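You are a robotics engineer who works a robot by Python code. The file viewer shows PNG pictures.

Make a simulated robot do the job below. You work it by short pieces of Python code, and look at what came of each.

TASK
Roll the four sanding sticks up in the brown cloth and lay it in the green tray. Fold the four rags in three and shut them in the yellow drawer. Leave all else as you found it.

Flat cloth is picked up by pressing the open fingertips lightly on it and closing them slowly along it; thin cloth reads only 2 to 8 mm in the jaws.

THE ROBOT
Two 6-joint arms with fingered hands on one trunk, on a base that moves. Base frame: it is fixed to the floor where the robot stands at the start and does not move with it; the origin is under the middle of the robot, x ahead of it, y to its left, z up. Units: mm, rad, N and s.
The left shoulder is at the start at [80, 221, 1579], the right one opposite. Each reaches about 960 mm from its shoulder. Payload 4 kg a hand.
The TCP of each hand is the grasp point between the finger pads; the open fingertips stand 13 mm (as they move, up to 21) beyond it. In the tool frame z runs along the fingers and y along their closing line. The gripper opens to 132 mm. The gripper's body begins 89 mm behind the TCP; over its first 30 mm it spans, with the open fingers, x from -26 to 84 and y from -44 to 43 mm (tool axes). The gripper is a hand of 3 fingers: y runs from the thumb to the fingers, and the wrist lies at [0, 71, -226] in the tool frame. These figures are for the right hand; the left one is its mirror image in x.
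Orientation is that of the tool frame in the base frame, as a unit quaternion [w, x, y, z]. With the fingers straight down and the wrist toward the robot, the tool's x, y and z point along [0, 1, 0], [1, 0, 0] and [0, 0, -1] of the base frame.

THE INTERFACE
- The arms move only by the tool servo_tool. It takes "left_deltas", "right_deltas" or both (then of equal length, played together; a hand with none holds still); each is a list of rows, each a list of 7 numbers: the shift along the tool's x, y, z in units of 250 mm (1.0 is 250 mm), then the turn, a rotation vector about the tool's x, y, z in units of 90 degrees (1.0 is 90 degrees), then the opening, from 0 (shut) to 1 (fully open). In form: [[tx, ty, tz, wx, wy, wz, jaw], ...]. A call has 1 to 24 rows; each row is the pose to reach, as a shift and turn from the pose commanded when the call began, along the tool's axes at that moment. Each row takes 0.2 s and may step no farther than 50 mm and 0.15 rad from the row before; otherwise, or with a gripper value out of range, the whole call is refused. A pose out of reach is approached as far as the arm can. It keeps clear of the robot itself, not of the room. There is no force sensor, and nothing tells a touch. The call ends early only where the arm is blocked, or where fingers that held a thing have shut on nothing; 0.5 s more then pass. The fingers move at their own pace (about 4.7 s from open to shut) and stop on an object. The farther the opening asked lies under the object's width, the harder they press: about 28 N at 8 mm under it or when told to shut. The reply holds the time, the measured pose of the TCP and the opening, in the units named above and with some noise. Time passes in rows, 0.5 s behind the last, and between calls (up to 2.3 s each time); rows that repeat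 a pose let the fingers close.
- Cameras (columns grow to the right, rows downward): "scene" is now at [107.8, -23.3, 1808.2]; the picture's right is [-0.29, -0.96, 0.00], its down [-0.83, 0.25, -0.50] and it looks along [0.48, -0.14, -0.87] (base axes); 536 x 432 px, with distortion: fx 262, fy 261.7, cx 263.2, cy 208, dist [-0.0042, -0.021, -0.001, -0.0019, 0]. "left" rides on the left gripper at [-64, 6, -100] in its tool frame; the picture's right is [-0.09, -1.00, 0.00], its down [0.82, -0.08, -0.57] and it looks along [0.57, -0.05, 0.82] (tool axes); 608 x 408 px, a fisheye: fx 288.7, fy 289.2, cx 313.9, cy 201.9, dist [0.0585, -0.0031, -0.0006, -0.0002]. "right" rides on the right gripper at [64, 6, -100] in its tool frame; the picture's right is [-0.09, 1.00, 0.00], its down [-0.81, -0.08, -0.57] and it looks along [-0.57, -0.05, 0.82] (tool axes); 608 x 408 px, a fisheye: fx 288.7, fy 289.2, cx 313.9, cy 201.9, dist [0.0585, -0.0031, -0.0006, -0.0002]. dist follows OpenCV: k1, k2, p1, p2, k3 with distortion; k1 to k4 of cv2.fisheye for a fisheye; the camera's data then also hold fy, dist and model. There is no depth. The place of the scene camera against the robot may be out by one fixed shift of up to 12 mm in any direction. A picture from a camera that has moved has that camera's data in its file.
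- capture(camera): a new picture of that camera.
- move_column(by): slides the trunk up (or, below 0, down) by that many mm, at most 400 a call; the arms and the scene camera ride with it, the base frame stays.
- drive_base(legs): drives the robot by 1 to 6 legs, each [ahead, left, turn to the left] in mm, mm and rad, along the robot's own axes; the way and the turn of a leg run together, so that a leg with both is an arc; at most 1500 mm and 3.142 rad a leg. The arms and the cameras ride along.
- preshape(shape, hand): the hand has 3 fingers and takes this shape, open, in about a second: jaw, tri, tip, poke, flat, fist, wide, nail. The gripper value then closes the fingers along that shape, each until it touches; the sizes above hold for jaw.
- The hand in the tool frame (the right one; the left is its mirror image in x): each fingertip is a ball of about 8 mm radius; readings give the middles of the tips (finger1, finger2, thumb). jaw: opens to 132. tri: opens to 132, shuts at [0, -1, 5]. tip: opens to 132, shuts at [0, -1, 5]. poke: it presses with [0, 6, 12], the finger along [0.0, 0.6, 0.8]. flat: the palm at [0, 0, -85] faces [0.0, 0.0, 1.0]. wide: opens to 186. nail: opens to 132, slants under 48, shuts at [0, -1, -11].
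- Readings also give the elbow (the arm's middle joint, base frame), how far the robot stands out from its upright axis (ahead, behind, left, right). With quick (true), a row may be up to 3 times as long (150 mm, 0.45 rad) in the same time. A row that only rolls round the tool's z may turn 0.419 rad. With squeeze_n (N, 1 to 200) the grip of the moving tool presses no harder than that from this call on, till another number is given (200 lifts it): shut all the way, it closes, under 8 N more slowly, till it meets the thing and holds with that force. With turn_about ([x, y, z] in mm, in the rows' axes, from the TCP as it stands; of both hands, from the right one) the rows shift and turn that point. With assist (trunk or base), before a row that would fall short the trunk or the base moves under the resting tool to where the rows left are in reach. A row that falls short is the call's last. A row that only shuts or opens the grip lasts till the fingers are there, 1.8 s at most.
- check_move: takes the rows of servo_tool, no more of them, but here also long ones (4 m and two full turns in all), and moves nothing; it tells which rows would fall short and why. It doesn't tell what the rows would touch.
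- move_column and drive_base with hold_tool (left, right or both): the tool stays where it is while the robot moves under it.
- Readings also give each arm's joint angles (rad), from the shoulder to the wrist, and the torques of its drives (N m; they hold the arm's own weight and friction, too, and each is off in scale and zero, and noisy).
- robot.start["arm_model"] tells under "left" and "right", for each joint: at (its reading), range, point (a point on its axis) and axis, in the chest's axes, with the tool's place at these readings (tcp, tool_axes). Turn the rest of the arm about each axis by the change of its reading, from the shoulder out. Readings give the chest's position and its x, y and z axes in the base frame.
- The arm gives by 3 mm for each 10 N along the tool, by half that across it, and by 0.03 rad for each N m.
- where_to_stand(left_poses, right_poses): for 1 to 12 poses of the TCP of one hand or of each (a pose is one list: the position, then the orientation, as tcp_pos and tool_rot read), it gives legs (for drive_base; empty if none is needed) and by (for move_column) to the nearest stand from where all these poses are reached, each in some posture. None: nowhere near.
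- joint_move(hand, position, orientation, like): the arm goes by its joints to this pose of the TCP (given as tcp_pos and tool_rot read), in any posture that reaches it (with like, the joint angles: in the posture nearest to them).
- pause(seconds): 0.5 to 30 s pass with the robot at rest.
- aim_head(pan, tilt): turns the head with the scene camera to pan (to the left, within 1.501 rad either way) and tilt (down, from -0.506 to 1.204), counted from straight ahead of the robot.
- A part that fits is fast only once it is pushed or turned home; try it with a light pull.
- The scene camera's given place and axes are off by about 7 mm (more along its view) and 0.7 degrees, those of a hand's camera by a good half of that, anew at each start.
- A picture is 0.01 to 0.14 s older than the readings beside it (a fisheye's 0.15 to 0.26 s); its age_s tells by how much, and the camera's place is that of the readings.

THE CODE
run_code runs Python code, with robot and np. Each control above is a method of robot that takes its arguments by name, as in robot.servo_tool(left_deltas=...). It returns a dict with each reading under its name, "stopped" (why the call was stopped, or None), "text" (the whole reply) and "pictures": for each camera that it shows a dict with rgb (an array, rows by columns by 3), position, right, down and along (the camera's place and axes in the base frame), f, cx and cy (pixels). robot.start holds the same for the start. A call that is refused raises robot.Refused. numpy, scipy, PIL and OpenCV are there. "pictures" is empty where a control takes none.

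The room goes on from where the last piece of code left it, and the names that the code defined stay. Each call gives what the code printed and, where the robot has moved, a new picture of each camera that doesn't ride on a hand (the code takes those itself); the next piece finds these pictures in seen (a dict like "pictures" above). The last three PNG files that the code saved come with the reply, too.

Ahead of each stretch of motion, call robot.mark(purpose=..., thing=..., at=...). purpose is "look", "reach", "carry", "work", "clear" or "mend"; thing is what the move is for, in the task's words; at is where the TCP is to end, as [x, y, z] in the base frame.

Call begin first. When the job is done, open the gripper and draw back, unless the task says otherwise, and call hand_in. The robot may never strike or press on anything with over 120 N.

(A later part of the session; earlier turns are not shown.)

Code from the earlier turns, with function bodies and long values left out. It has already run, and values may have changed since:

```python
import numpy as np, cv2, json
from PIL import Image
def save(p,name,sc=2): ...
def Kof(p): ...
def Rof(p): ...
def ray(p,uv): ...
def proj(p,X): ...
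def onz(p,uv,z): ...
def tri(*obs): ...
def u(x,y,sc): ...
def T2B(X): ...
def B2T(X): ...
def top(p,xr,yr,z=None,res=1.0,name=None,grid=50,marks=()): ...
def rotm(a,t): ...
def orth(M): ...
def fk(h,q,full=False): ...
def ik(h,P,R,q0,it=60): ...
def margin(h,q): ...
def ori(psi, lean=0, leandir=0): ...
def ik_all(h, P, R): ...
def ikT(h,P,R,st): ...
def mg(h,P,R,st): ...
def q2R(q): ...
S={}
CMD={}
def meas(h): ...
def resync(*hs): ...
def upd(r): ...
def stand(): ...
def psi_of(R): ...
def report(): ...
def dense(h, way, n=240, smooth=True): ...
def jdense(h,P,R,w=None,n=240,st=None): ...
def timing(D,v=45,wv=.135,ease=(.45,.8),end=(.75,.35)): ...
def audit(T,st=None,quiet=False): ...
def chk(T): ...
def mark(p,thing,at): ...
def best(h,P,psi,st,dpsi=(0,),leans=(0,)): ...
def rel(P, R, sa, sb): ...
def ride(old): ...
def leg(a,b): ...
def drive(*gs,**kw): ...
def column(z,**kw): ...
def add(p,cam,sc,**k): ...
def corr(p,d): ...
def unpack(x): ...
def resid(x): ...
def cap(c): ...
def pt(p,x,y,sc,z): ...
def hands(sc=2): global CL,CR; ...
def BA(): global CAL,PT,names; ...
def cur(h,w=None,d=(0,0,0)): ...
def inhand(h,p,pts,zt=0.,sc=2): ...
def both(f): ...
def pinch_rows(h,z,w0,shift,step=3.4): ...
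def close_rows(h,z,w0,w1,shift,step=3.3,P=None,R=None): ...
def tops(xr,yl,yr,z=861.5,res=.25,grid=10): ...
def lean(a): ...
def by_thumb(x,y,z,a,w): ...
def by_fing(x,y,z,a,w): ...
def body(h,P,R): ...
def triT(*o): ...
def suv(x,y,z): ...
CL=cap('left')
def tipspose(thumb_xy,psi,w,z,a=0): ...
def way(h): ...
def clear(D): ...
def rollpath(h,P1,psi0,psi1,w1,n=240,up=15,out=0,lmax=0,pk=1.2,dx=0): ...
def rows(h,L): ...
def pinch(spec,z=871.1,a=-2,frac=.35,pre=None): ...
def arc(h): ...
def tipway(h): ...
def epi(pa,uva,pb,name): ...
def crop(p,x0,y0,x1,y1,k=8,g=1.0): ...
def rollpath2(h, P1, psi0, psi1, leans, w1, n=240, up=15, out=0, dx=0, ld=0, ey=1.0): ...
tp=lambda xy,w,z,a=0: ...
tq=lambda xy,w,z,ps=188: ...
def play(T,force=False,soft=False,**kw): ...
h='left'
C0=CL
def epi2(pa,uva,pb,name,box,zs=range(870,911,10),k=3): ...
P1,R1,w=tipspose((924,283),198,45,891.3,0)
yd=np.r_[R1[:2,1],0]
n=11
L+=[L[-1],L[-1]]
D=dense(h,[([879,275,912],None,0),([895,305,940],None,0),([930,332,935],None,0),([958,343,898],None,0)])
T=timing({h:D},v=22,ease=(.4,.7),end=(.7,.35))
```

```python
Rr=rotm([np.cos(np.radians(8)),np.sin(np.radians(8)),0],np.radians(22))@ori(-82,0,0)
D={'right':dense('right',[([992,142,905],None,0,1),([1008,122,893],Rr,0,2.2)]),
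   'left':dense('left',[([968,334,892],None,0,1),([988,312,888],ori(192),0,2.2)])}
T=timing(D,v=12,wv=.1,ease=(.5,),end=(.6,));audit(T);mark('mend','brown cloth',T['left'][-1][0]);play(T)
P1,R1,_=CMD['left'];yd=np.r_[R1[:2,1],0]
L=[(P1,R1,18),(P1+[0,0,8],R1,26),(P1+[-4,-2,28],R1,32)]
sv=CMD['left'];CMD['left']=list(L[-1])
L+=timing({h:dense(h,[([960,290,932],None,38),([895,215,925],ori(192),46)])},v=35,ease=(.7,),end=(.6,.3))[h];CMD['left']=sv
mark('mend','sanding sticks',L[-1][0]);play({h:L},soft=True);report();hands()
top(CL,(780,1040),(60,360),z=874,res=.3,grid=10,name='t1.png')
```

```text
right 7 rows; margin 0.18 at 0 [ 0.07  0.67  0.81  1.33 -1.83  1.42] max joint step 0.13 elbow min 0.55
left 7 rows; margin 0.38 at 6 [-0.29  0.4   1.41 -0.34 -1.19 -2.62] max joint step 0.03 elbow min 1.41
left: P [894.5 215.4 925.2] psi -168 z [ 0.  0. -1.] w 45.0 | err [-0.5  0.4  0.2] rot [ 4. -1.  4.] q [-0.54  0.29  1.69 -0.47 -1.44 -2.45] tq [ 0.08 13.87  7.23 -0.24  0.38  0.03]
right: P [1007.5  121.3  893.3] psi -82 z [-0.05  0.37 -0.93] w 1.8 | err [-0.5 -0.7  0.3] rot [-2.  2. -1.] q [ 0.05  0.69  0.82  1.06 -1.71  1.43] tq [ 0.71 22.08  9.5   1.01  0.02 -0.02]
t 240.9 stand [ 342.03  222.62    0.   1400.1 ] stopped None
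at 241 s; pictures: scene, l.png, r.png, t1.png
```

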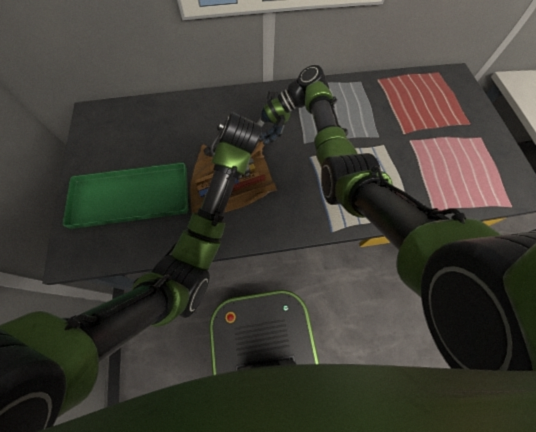

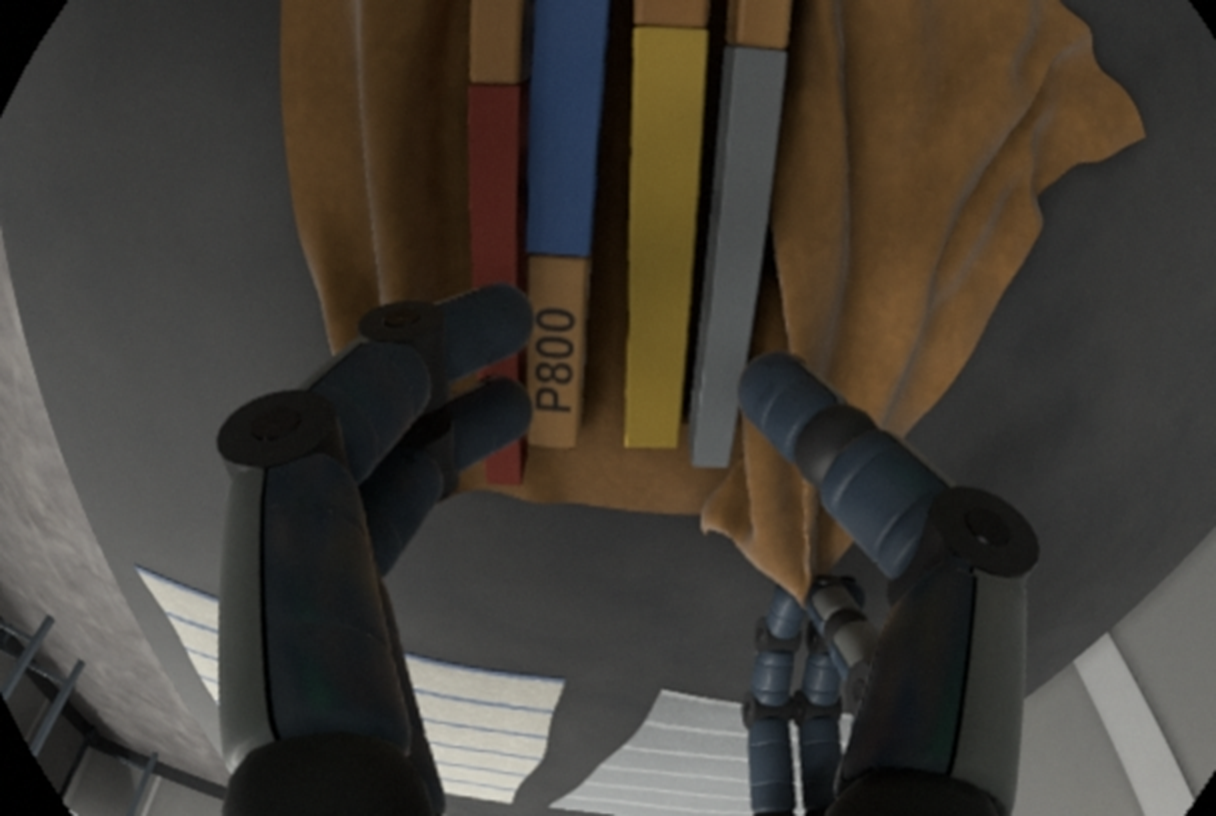

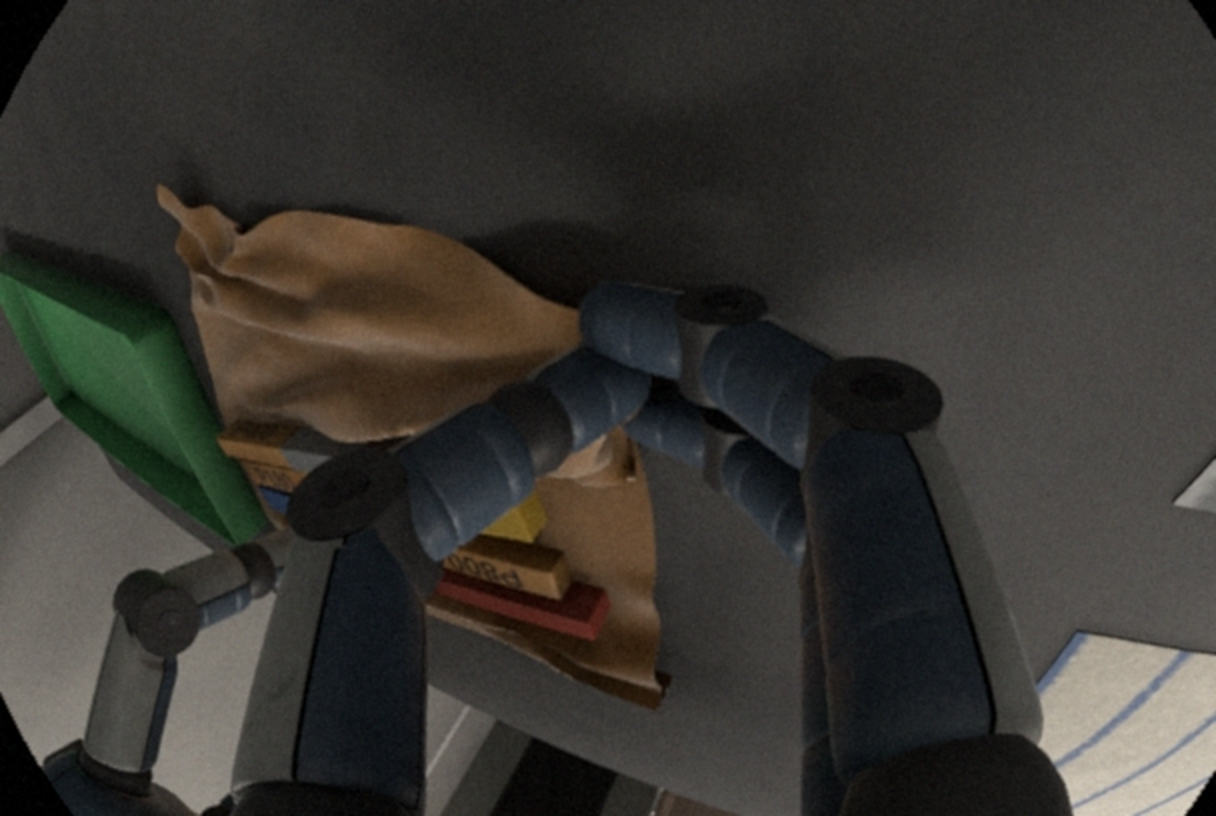

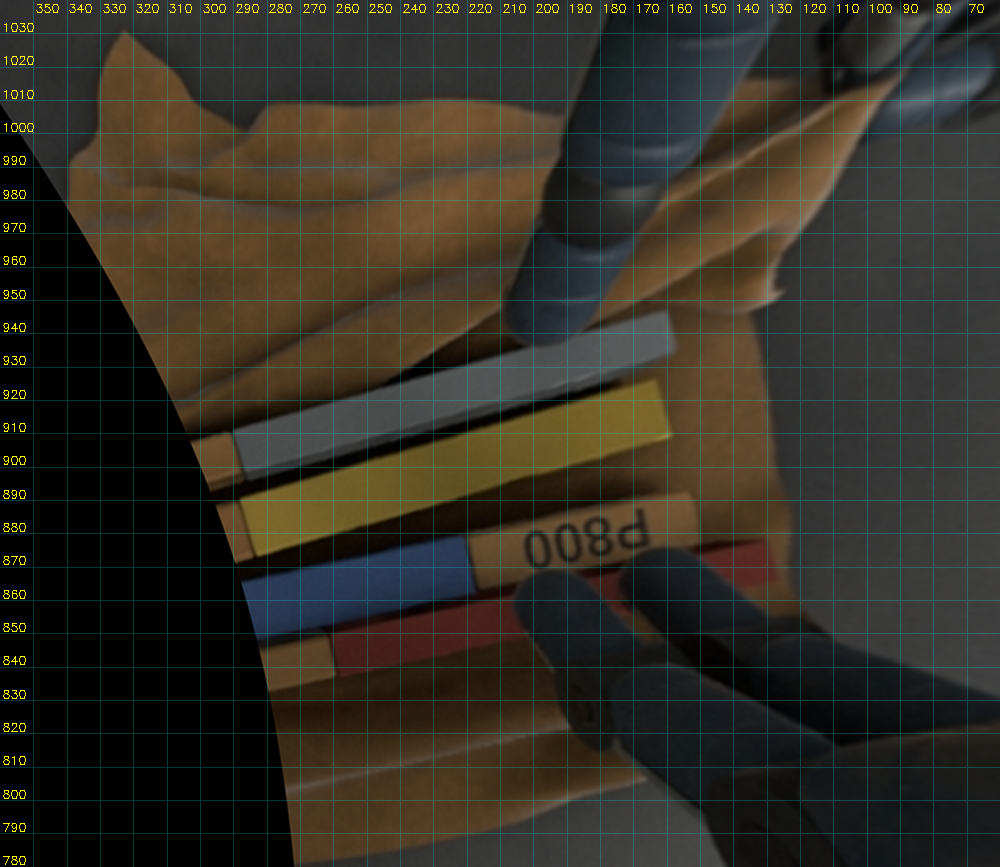

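```python
re=(pt(CL,487,484,2,879.5)+pt(CL,523,482,2,879.5))/2;r2=(pt(CL,469,85,2,879.5)+pt(CL,520,84,2,879.5))/2
print('red end',re,r2,np.degrees(np.arctan2(*(r2-re)[1::-1])))
b1=pt(CL,577,445,2,874.5);b2=pt(CL,609,2,2,874.5);y1=pt(CL,624,446,2,874.5);y2=pt(CL,634,27,2,874.5);print('blue far',b1,b2,'yellow near',y1,y2)
ax=(r2-re)/np.linalg.norm(r2-re);nn=np.array([ax[1],-ax[0],0]);ps=np.degrees(np.arctan2(-nn[1],-nn[0]))%360;R1=ori(ps)
loc=lambda p:(round(float((p-re)@ax),1),round(float((p-re)@nn),1));print(ps,[loc(p) for p in(b1,b2,y1,y2)])
def at(s,thumb_n,w,z):
    P=re+ax*s+nn*(thumb_n-w/2-8.5);P[2]=z;return P,R1,w
W=[at(-20,34,22,915),at(-30,35,18,893),at(-29,35,18,880)]
L=timing({h:dense(h,W)},v=30,ease=(.5,.8),end=(.6,.3))[h]
L+=[at(s,35,18,879.5) for s in(-22,-13,-4,2,4)]+[at(2,35,24,879),at(1,35,30,878.5),at(1,35,36,878),at(3,35,39,877.5)]
audit({h:L});print(np.round(L[-1][0]),len(L))
a=body('left',*W[2][:2]);b=body('right',*CMD['right'][:2]);print(np.linalg.norm(a[:,None]-b[None],axis=2).min())
```

```text
red end [872.46 134.36 879.5 ] [844.67 260.69 879.5 ] 102.40601942408846
blue far [893.4  154.84 874.5 ] [865.74 287.26 874.5 ] yellow near [908.9  159.17 874.5 ] [873.33 283.12 874.5 ]
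192.40601942408844 [(15.5, 24.9), (150.8, 26.3), (16.4, 40.9), (145.1, 32.8)]
left 16 rows; margin 0.56 at 2 [-0.65  0.37  1.55 -0.51 -1.44 -2.34] max joint step 0.10 elbow min 1.32
[879. 139. 878.] 16
66.99554184861115
at 241 s; pictures: none, as the robot has not moved
```

```python
L=timing({h:dense(h,W)},v=30,ease=(.5,.8),end=(.6,.3))[h]
L+=[at(s,35,18,879.5) for s in(-22,-13,-4,2,4)]+[at(1,35,23,883),at(2,34,29,891),at(16,33,34,895),at(32,33,39,893),at(37,32.7,39,886),at(37,32.7,39,879),at(37,33,39,876.3)]
L+=[at(37,38,44,876.3),at(38,43,49,876.3),at(48,39,45,876.3),at(62,36,42,876.3),at(68,35.5,41,876)]
mark('mend','sanding sticks',L[-1][0]);play({h:L},soft=True);report();hands()
top(CL,(780,1040),(60,360),z=874,res=.3,grid=10,name='t1.png')
```

```text
left: P [863.8 202.7 876.3] psi -168 z [ 0.  0. -1.] w 41.6 | err [-0.4  0.5  0.3] rot [ 1. -1. -3.] q [-0.6   0.21  1.66 -0.5  -1.37 -2.35] tq [ 0.   12.88  7.52 -0.33  0.33 -0.04]
right: P [1007.5  121.2  893.3] psi -82 z [-0.05  0.37 -0.93] w 1.8 | err [-0.5 -0.8  0.3] rot [-2.  2. -1.] q [ 0.05  0.69  0.82  1.06 -1.71  1.43] tq [ 0.26 21.98  9.61  1.02 -0.07 -0.01]
t 246.3 stand [ 341.91  222.54    0.   1400.1 ] stopped None
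at 246 s; pictures: scene, l.png, r.png, t1.png
```

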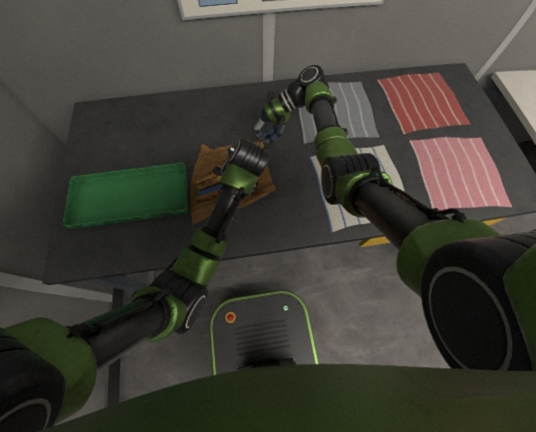

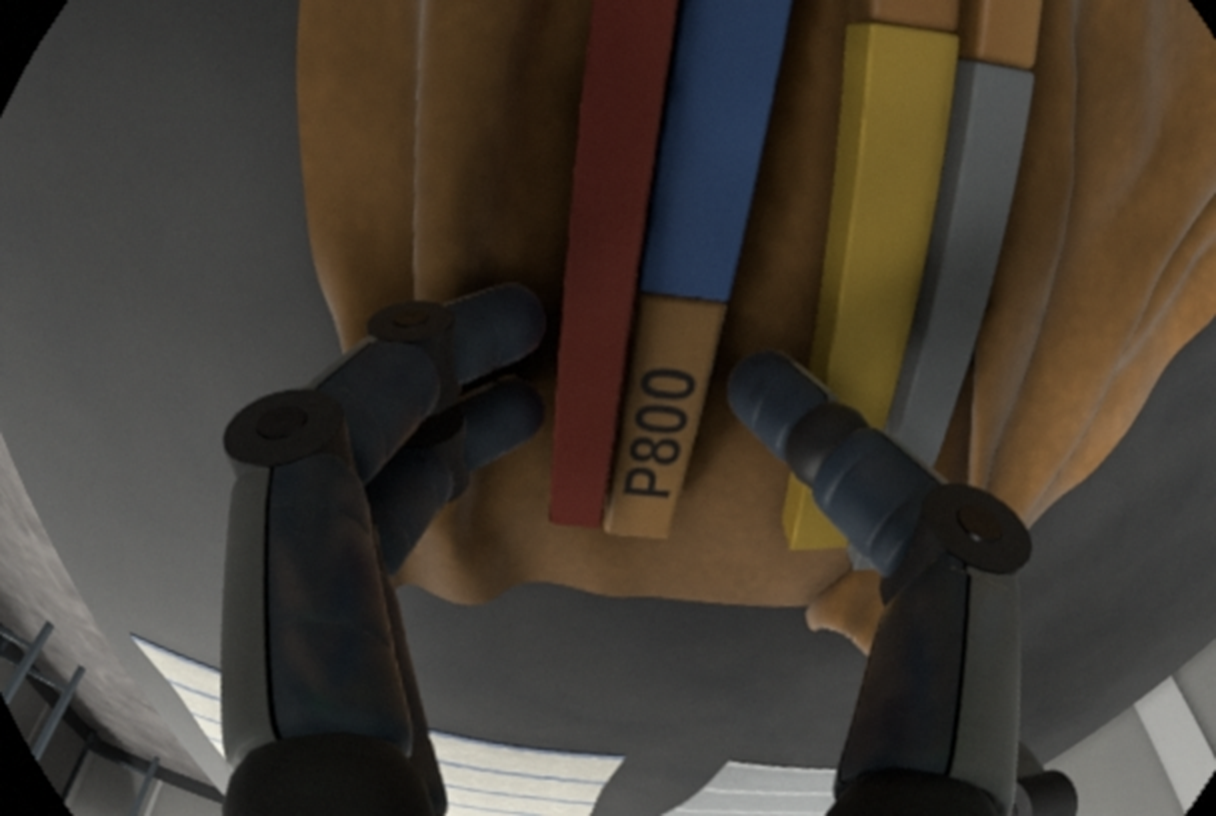

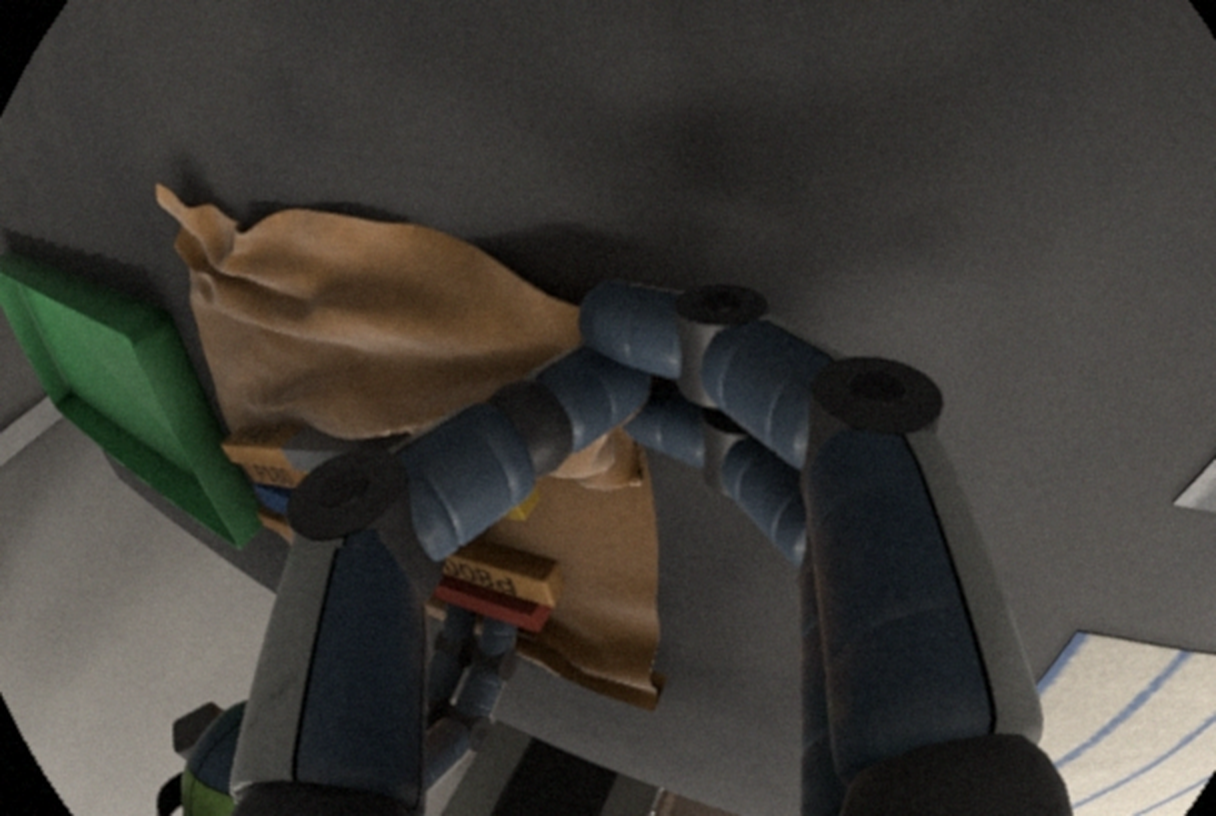

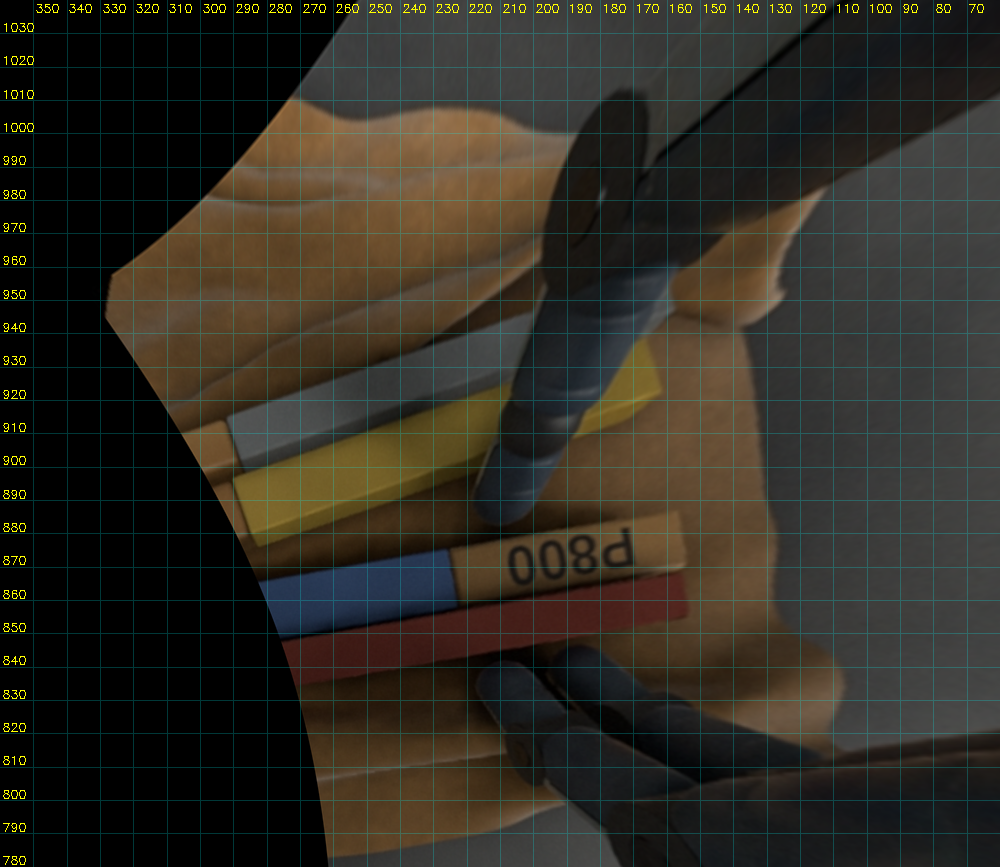

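```python
y1=pt(CL,790,549,2,874.5);y2=pt(CL,862,24,2,874.5);y3=pt(CL,958,36,2,874.5);print(y1,y2,y3)
b1=pt(CL,667,538,2,874.5);b2=pt(CL,790,2,2,874.5);print(b1,b2,np.degrees(np.arctan2(*(b2-b1)[1::-1])),np.degrees(np.arctan2(*(y2-y1)[1::-1])))
R1=ori(189.6);G=np.array([858.7,227.,876.2]);P0=CMD[h][0]
L=[((P0+G)/2,ori(191),41),(G,R1,39),(G,R1,34),(G,R1,29),(G,R1,24),(G,R1,24)]
mark('mend','sanding sticks',G);play({h:L},soft=True,squeeze_n=25);print(S['left_grip_width'])
ay=(y2-y1)/np.linalg.norm(y2-y1);ny=np.array([ay[1],-ay[0],0]);ps=np.degrees(np.arctan2(-ny[1],-ny[0]))%360
s_=float((G-b1)@((b2-b1)/np.linalg.norm(b2-b1)));Q=y1+ay*(s_-1)+ny*(17.0-15.5);Q[2]=897;print(ps,s_,Q)
if 29<S['left_grip_width']<33:
    T=timing({h:dense(h,[(G+[1,0,14],None,24),((G+Q)/2*[1,1,0]+[0,0,901],ori((ps+189.6)/2),24),(Q,ori(ps),24)])},v=13,ease=(.4,.7),end=(.6,.3))
    mark('mend','sanding sticks',Q);play(T)
report();hands()
```

```text
[922.15 162.19 874.5 ] [878.45 283.85 874.5 ] [896.27 290.3  874.5 ]
[886.78 157.48 874.5 ] [865.27 282.14 874.5 ] 99.79054862097276 109.75896057389481
31.2
199.75896057389483 73.28233314503485 [899.12 230.73 897.  ]
left: P [898.9 231.1 896.9] psi -160 z [-0.  0. -1.] w 31.2 | err [-0.2  0.4 -0.1] rot [1. 4. 0.] q [-0.52  0.28  1.62 -0.52 -1.42 -2.33] tq [ 0.86 14.86  7.19 -0.33  0.33  0.05]
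right: P [1007.6  121.2  893.3] psi -82 z [-0.05  0.37 -0.93] w 1.8 | err [-0.4 -0.8  0.3] rot [-2.  2. -1.] q [ 0.05  0.69  0.82  1.06 -1.71  1.43] tq [ 0.32 22.11  9.03  1.04  0.01 -0.04]
t 255.1 stand [ 342.23  222.58    0.   1400.1 ] stopped None
at 256 s; pictures: scene, l.png, r.png
```

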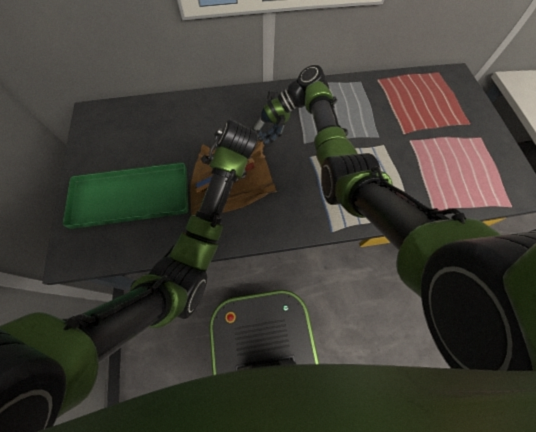

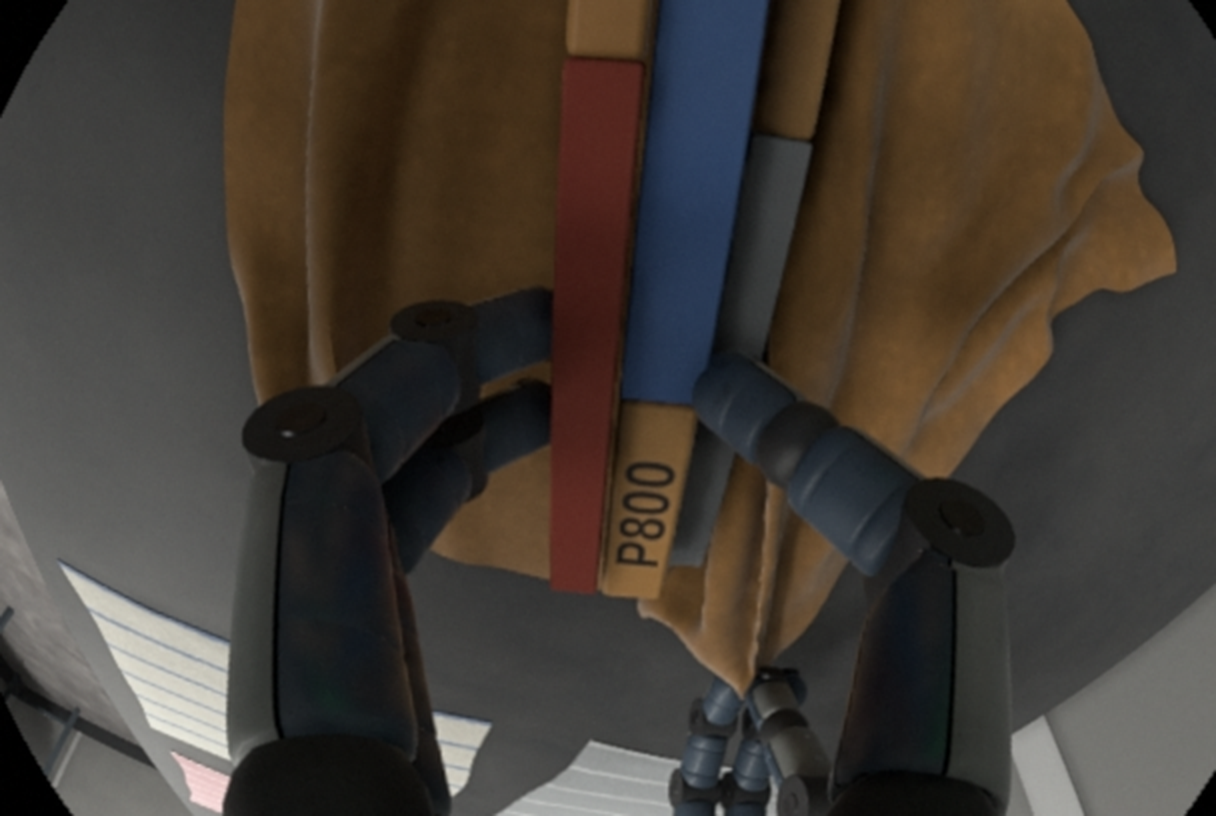

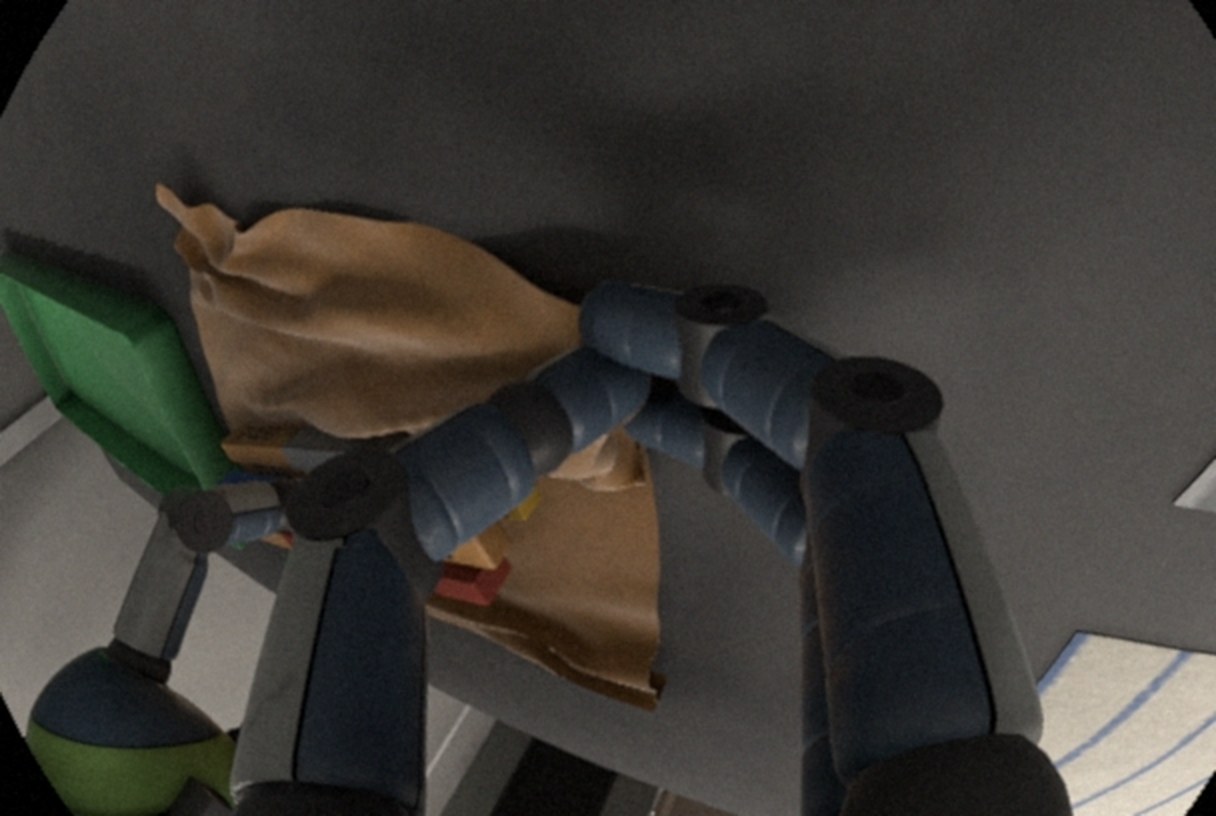

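```python
lo=lambda p:(round(float((p-y1)@ay),1),round(float((p-y1)@ny),1))
print('red far top',lo(pt(CL,596,593,2,900.3)),lo(pt(CL,644,62,2,900.3)),'red near top',lo(pt(CL,551,590,2,900.3)),lo(pt(CL,563,59,2,900.3)))
print('blue far top',lo(pt(CL,659,597,2,895.3)),lo(pt(CL,696,406,2,895.3)),lo(pt(CL,768,2,2,895.3)),'blue near',lo(pt(CL,622,402,2,895.3)),lo(pt(CL,658,2,2,895.3)))
print('grey far top',lo(pt(CL,702,566,2,879.5)),lo(pt(CL,812,142,2,879.5)),'near',lo(pt(CL,752,135,2,879.5)),'yellow far',lo(y3))
```

```text
red far top (4.5, -3.5) (136.9, -3.4) red near top (4.5, -16.3) (136.4, -16.3)
blue far top (-2.7, 15.6) (67.7, 15.2) (149.6, 16.1) blue near (67.4, -1.2) (147.1, -1.9)
grey far top (-6.4, 30.8) (124.8, 33.2) near (124.3, 20.4) yellow far (129.3, 19.0)
at 256 s; pictures: none, as the robot has not moved
```

```python
Q2=Q+ny*1.3;Q2[2]=892.4;R1=CMD[h][1]
play({h:[(Q2+[0,0,1.5],R1,24),(Q2,R1,24),(Q2,R1,35),(Q2+[0,0,1],R1,41),(Q2+[0,0,8],R1,46),(Q2+[2,4,22],R1,52)]},soft=True);report();hands()
top(CL,(800,1060),(80,380),z=876,res=.3,grid=10,name='t1.png')
```

```text
left: P [902.3 235.7 914.2] psi -160 z [-0.  0. -1.] w 51.5 | err [-0.1  0.6 -0.2] rot [ 1.  2. -1.] q [-0.51  0.29  1.66 -0.51 -1.46 -2.36] tq [ 0.93 14.67  7.36 -0.2   0.32 -0.05]
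right: P [1007.5  121.2  893.4] psi -82 z [-0.05  0.37 -0.93] w 1.8 | err [-0.5 -0.8  0.4] rot [-2.  2. -1.] q [ 0.05  0.69  0.82  1.06 -1.71  1.43] tq [ 0.19 22.04  9.29  1.05 -0.04 -0.05]
t 260.4 stand [ 342.05  222.71    0.   1400.1 ] stopped None
at 260 s; pictures: scene, l.png, r.png, t1.png
```

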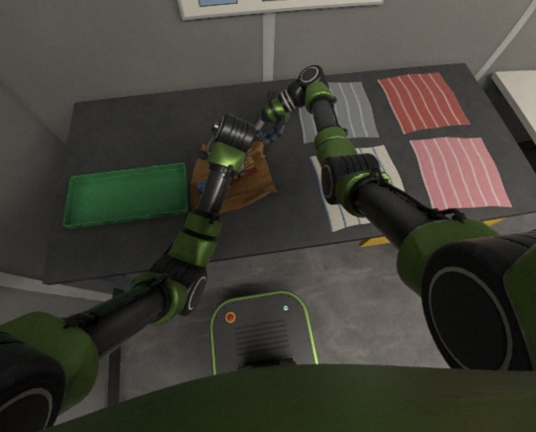

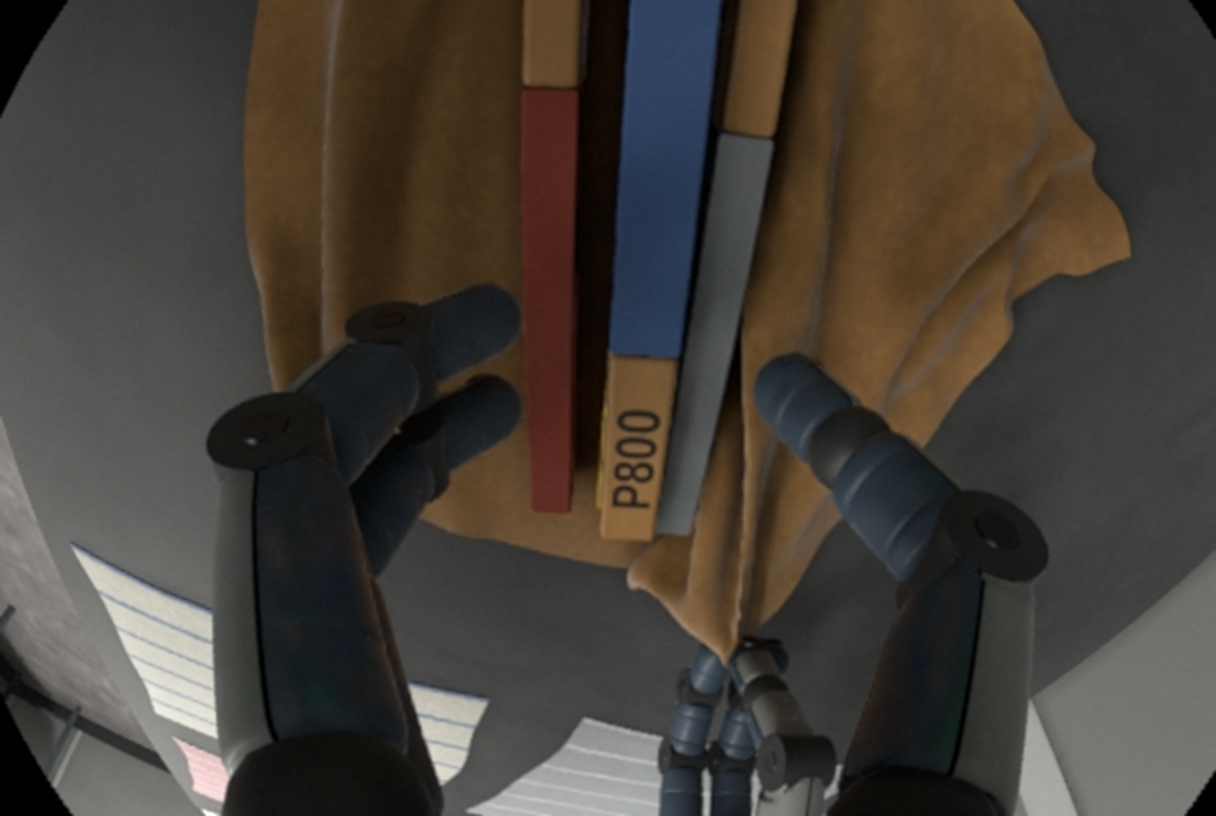

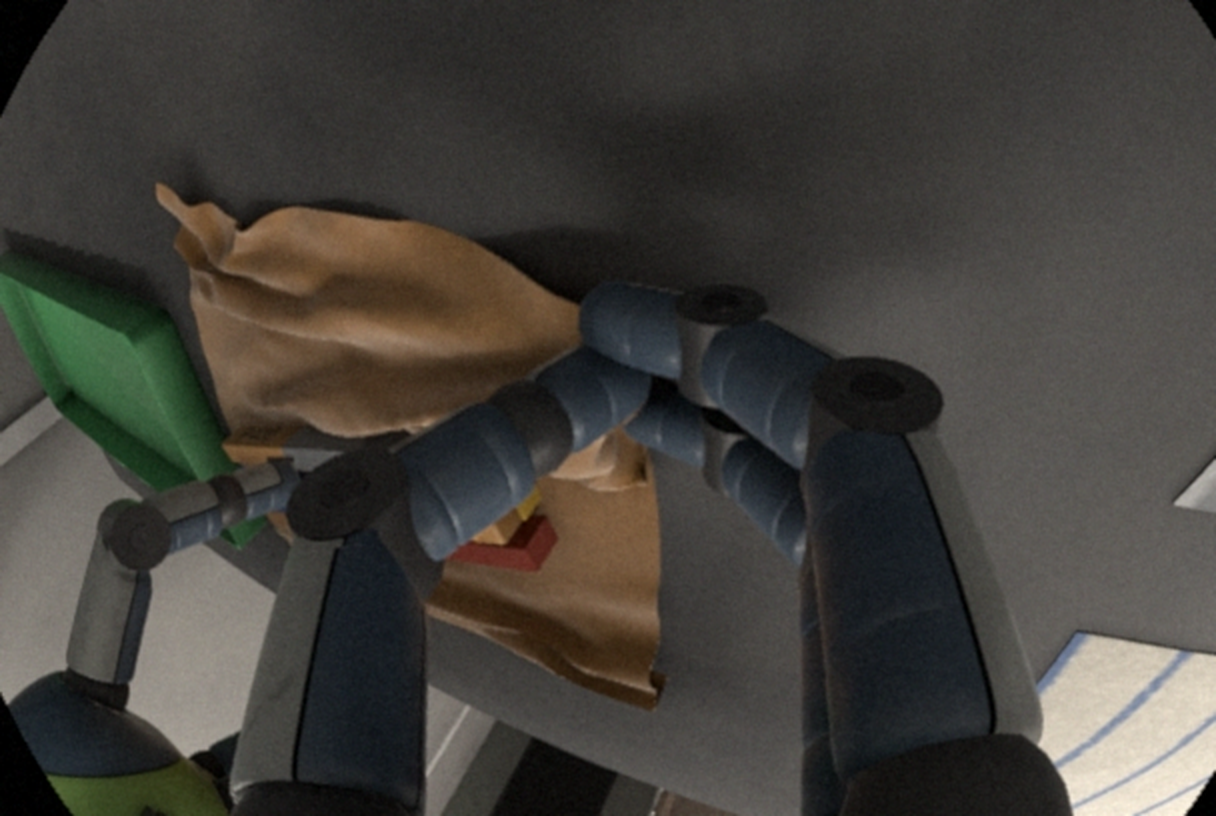

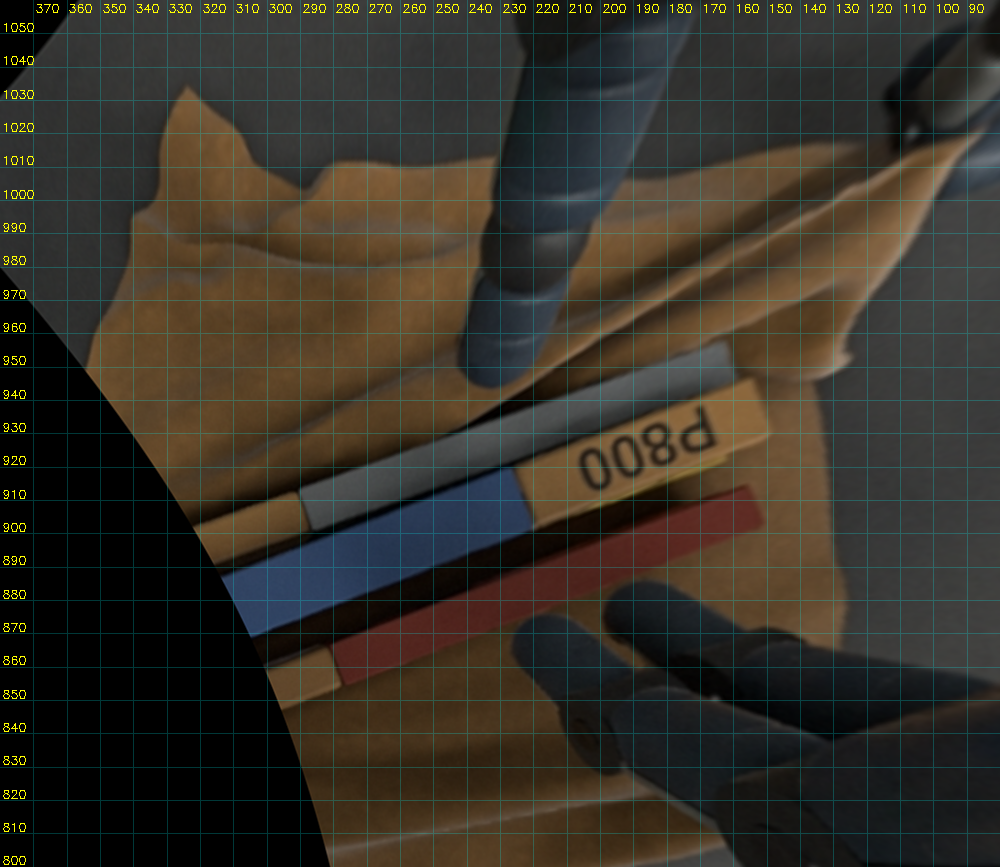

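```python
Rr=rotm([np.cos(np.radians(12)),np.sin(np.radians(12)),0],np.radians(18))@ori(-78,0,0)
G=np.array([889.,251,897]);R1=ori(199.5)
D={'right':dense('right',[([1020,152,893],None,0,1),([1026,186,889],Rr,0,2)]),'left':dense('left',[(G+[4,-6,12],R1,66,1),(G+[0,0,6],R1,72,2)])}
clear(D);T=timing(D,v=12,ease=(.5,),end=(.6,));audit(T);mark('mend','brown cloth',T['right'][-1][0]);play(T);report();hands()
top(CL,(800,1060),(100,400),z=868,res=.3,grid=10,name='t1.png')
```

```text
0 [902. 235. 914.] [1008.  122.  893.] [ 0. -0. -1.] 110 (np.int64(3), np.int64(3)) 314
20 [900. 237. 914.] [1010.  127.  893.] [ 0. -0. -1.] 109 (np.int64(3), np.int64(3)) 314
40 [899. 239. 913.] [1013.  132.  893.] [ 0. -0. -1.] 109 (np.int64(3), np.int64(3)) 314
60 [897. 241. 912.] [1015.  137.  893.] [ 0. -0. -1.] 108 (np.int64(3), np.int64(3)) 314
80 [895. 242. 911.] [1017.  142.  893.] [ 0. -0. -1.] 107 (np.int64(3), np.int64(3)) 314
100 [894. 244. 910.] [1019.  147.  893.] [ 0. -0. -1.] 106 (np.int64(3), np.int64(3)) 313
120 [893. 245. 909.] [1020.  152.  893.] [ 0. -0. -1.] 105 (np.int64(3), np.int64(3)) 312
140 [892. 246. 908.] [1021.  158.  893.] [ 0. -0. -1.] 102 (np.int64(3), np.int64(3)) 309
160 [891. 247. 907.] [1023.  163.  892.] [ 0. -0. -1.] 100 (np.int64(3), np.int64(3)) 307
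180 [890. 248. 906.] [1024.  169.  892.] [ 0. -0. -1.] 98 (np.int64(3), np.int64(3)) 304
200 [890. 249. 905.] [1025.  174.  891.] [ 0. -0. -1.] 95 (np.int64(3), np.int64(3)) 301
220 [889. 250. 904.] [1025.  180.  890.] [ 0. -0. -1.] 92 (np.int64(3), np.int64(3)) 298
right 7 rows; margin 0.32 at 0 [ 0.04  0.72  0.76  1.07 -1.69  1.41] max joint step 0.06 elbow min 0.51
left 7 rows; margin 0.56 at 0 [-0.51  0.29  1.65 -0.51 -1.45 -2.36] max joint step 0.01 elbow min 1.65
left: P [889.  252.1 903.3] psi -160 z [-0.  0. -1.] w 71.2 | err [0.  1.1 0.3] rot [1. 4. 5.] q [-0.49  0.23  1.7  -0.5  -1.44 -2.37] tq [ 0.38 13.37  7.26 -0.25  0.41  0.03]
right: P [1026.1  185.6  890.1] psi -78 z [-0.06  0.31 -0.95] w 1.8 | err [ 0.1 -0.4  1.1] rot [ 4. -4.  2.] q [-0.08  0.83  0.58  1.   -1.6   1.36] tq [-0.13 23.51  9.04  1.06 -0.13  0.05]
t 262.9 stand [ 342.21  222.99    0.   1400.1 ] stopped None
at 263 s; pictures: scene, l.png, r.png, t1.png
```

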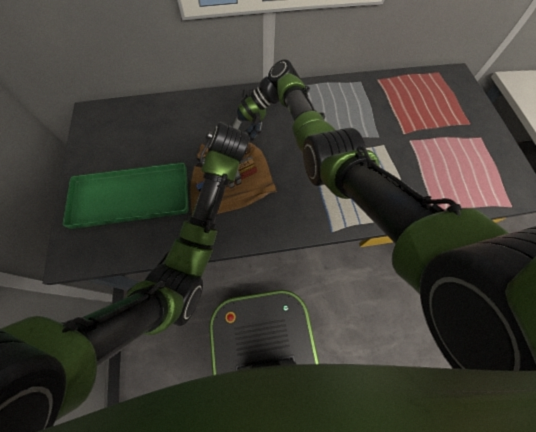

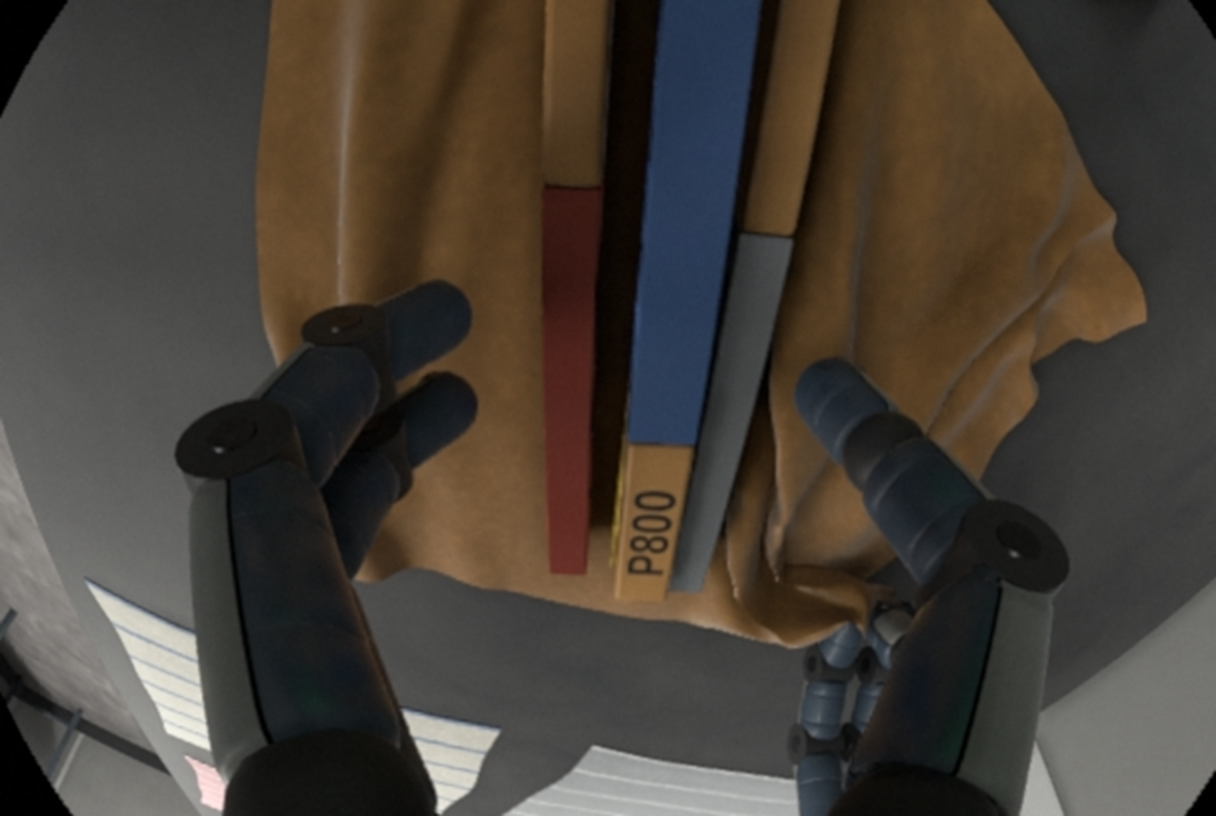

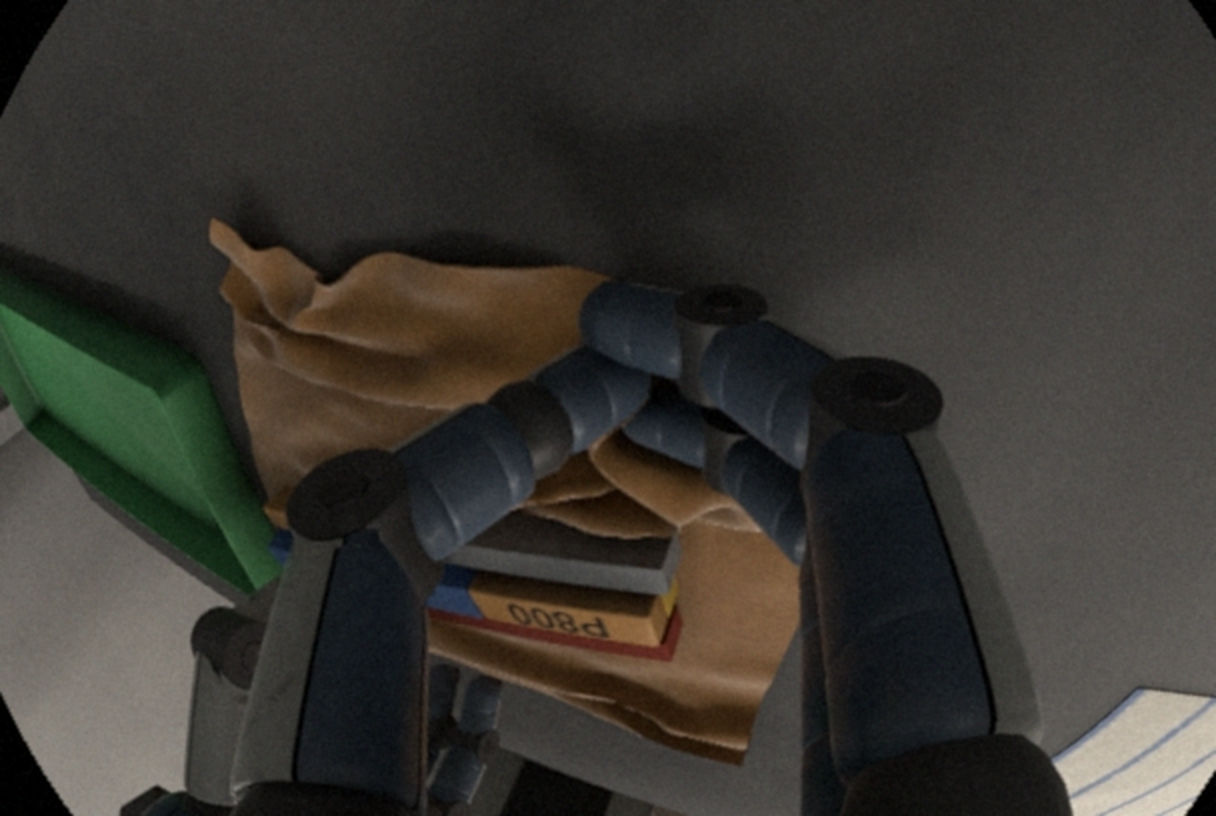

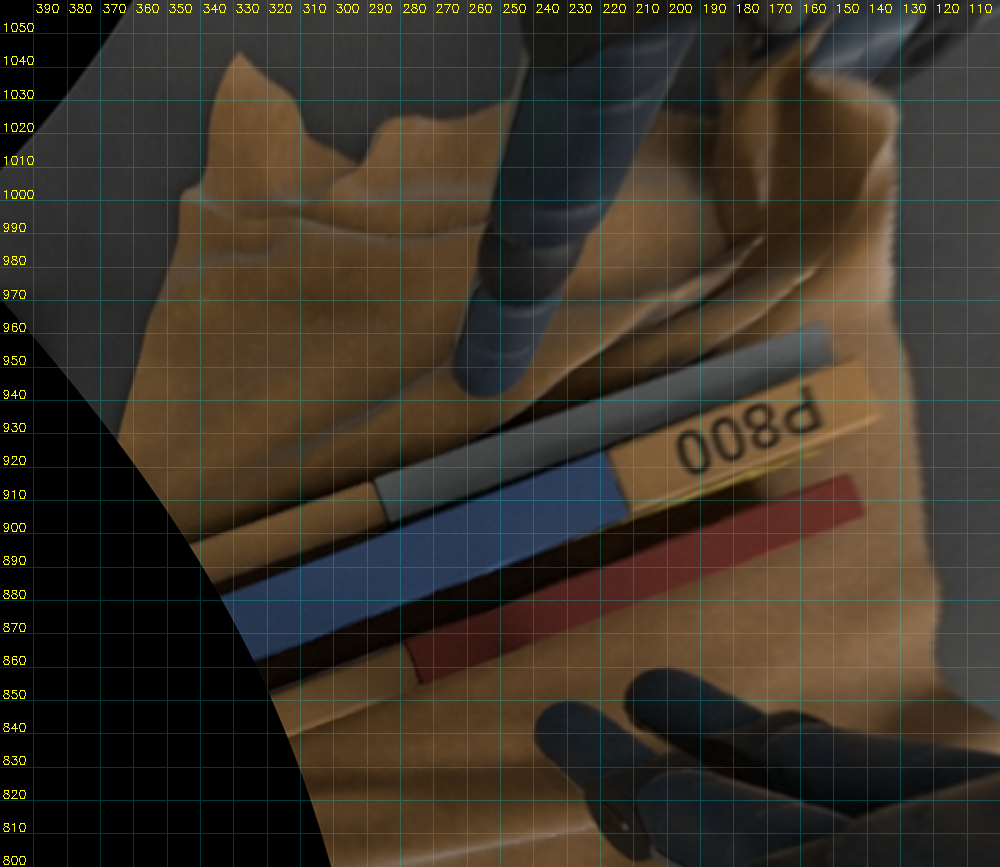

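```python
def by_f(xy,z,psi,a,w):
    R=ori(psi,a,psi+180);return np.array([*xy,z])-R@np.array([0,w/2+8.5,5]),R,w
n=np.array([.97,.24]);f=np.array([851.,237])
L=timing({h:dense(h,[by_f(f,876,199,10,70)])},v=14,ease=(.6,),end=(.6,))[h]
L+=[by_f(f,870,199,10,70),by_f(f,868.5,199,10,70)]+[by_f(f-n*d,868.5,199-d/12,10,70) for d in(3,10,18,26,33,36)]
mark('mend','brown cloth',L[-1][0]);play({h:L},soft=True);report();hands()
top(CL,(780,1060),(100,400),z=868,res=.3,grid=10,name='t1.png')
```

```text
left: P [856.3 240.4 882.4] psi -164 z [ 0.17  0.05 -0.99] w 70.5 | err [-0.1  0.5  1.4] rot [-0.  1.  3.] q [-0.61  0.08  1.79 -0.67 -1.3  -2.25] tq [ 0.03  9.19  6.01  0.1   0.11 -0.01]
right: P [1025.7  185.7  890.2] psi -78 z [-0.06  0.31 -0.95] w 1.8 | err [-0.3 -0.3  1.2] rot [ 4. -3.  0.] q [-0.08  0.83  0.58  1.   -1.59  1.36] tq [ 0.25 24.43  8.9   1.1  -0.02 -0.11]
t 265.7 stand [ 341.6   223.01    0.   1400.1 ] stopped None
at 266 s; pictures: scene, l.png, r.png, t1.png
```

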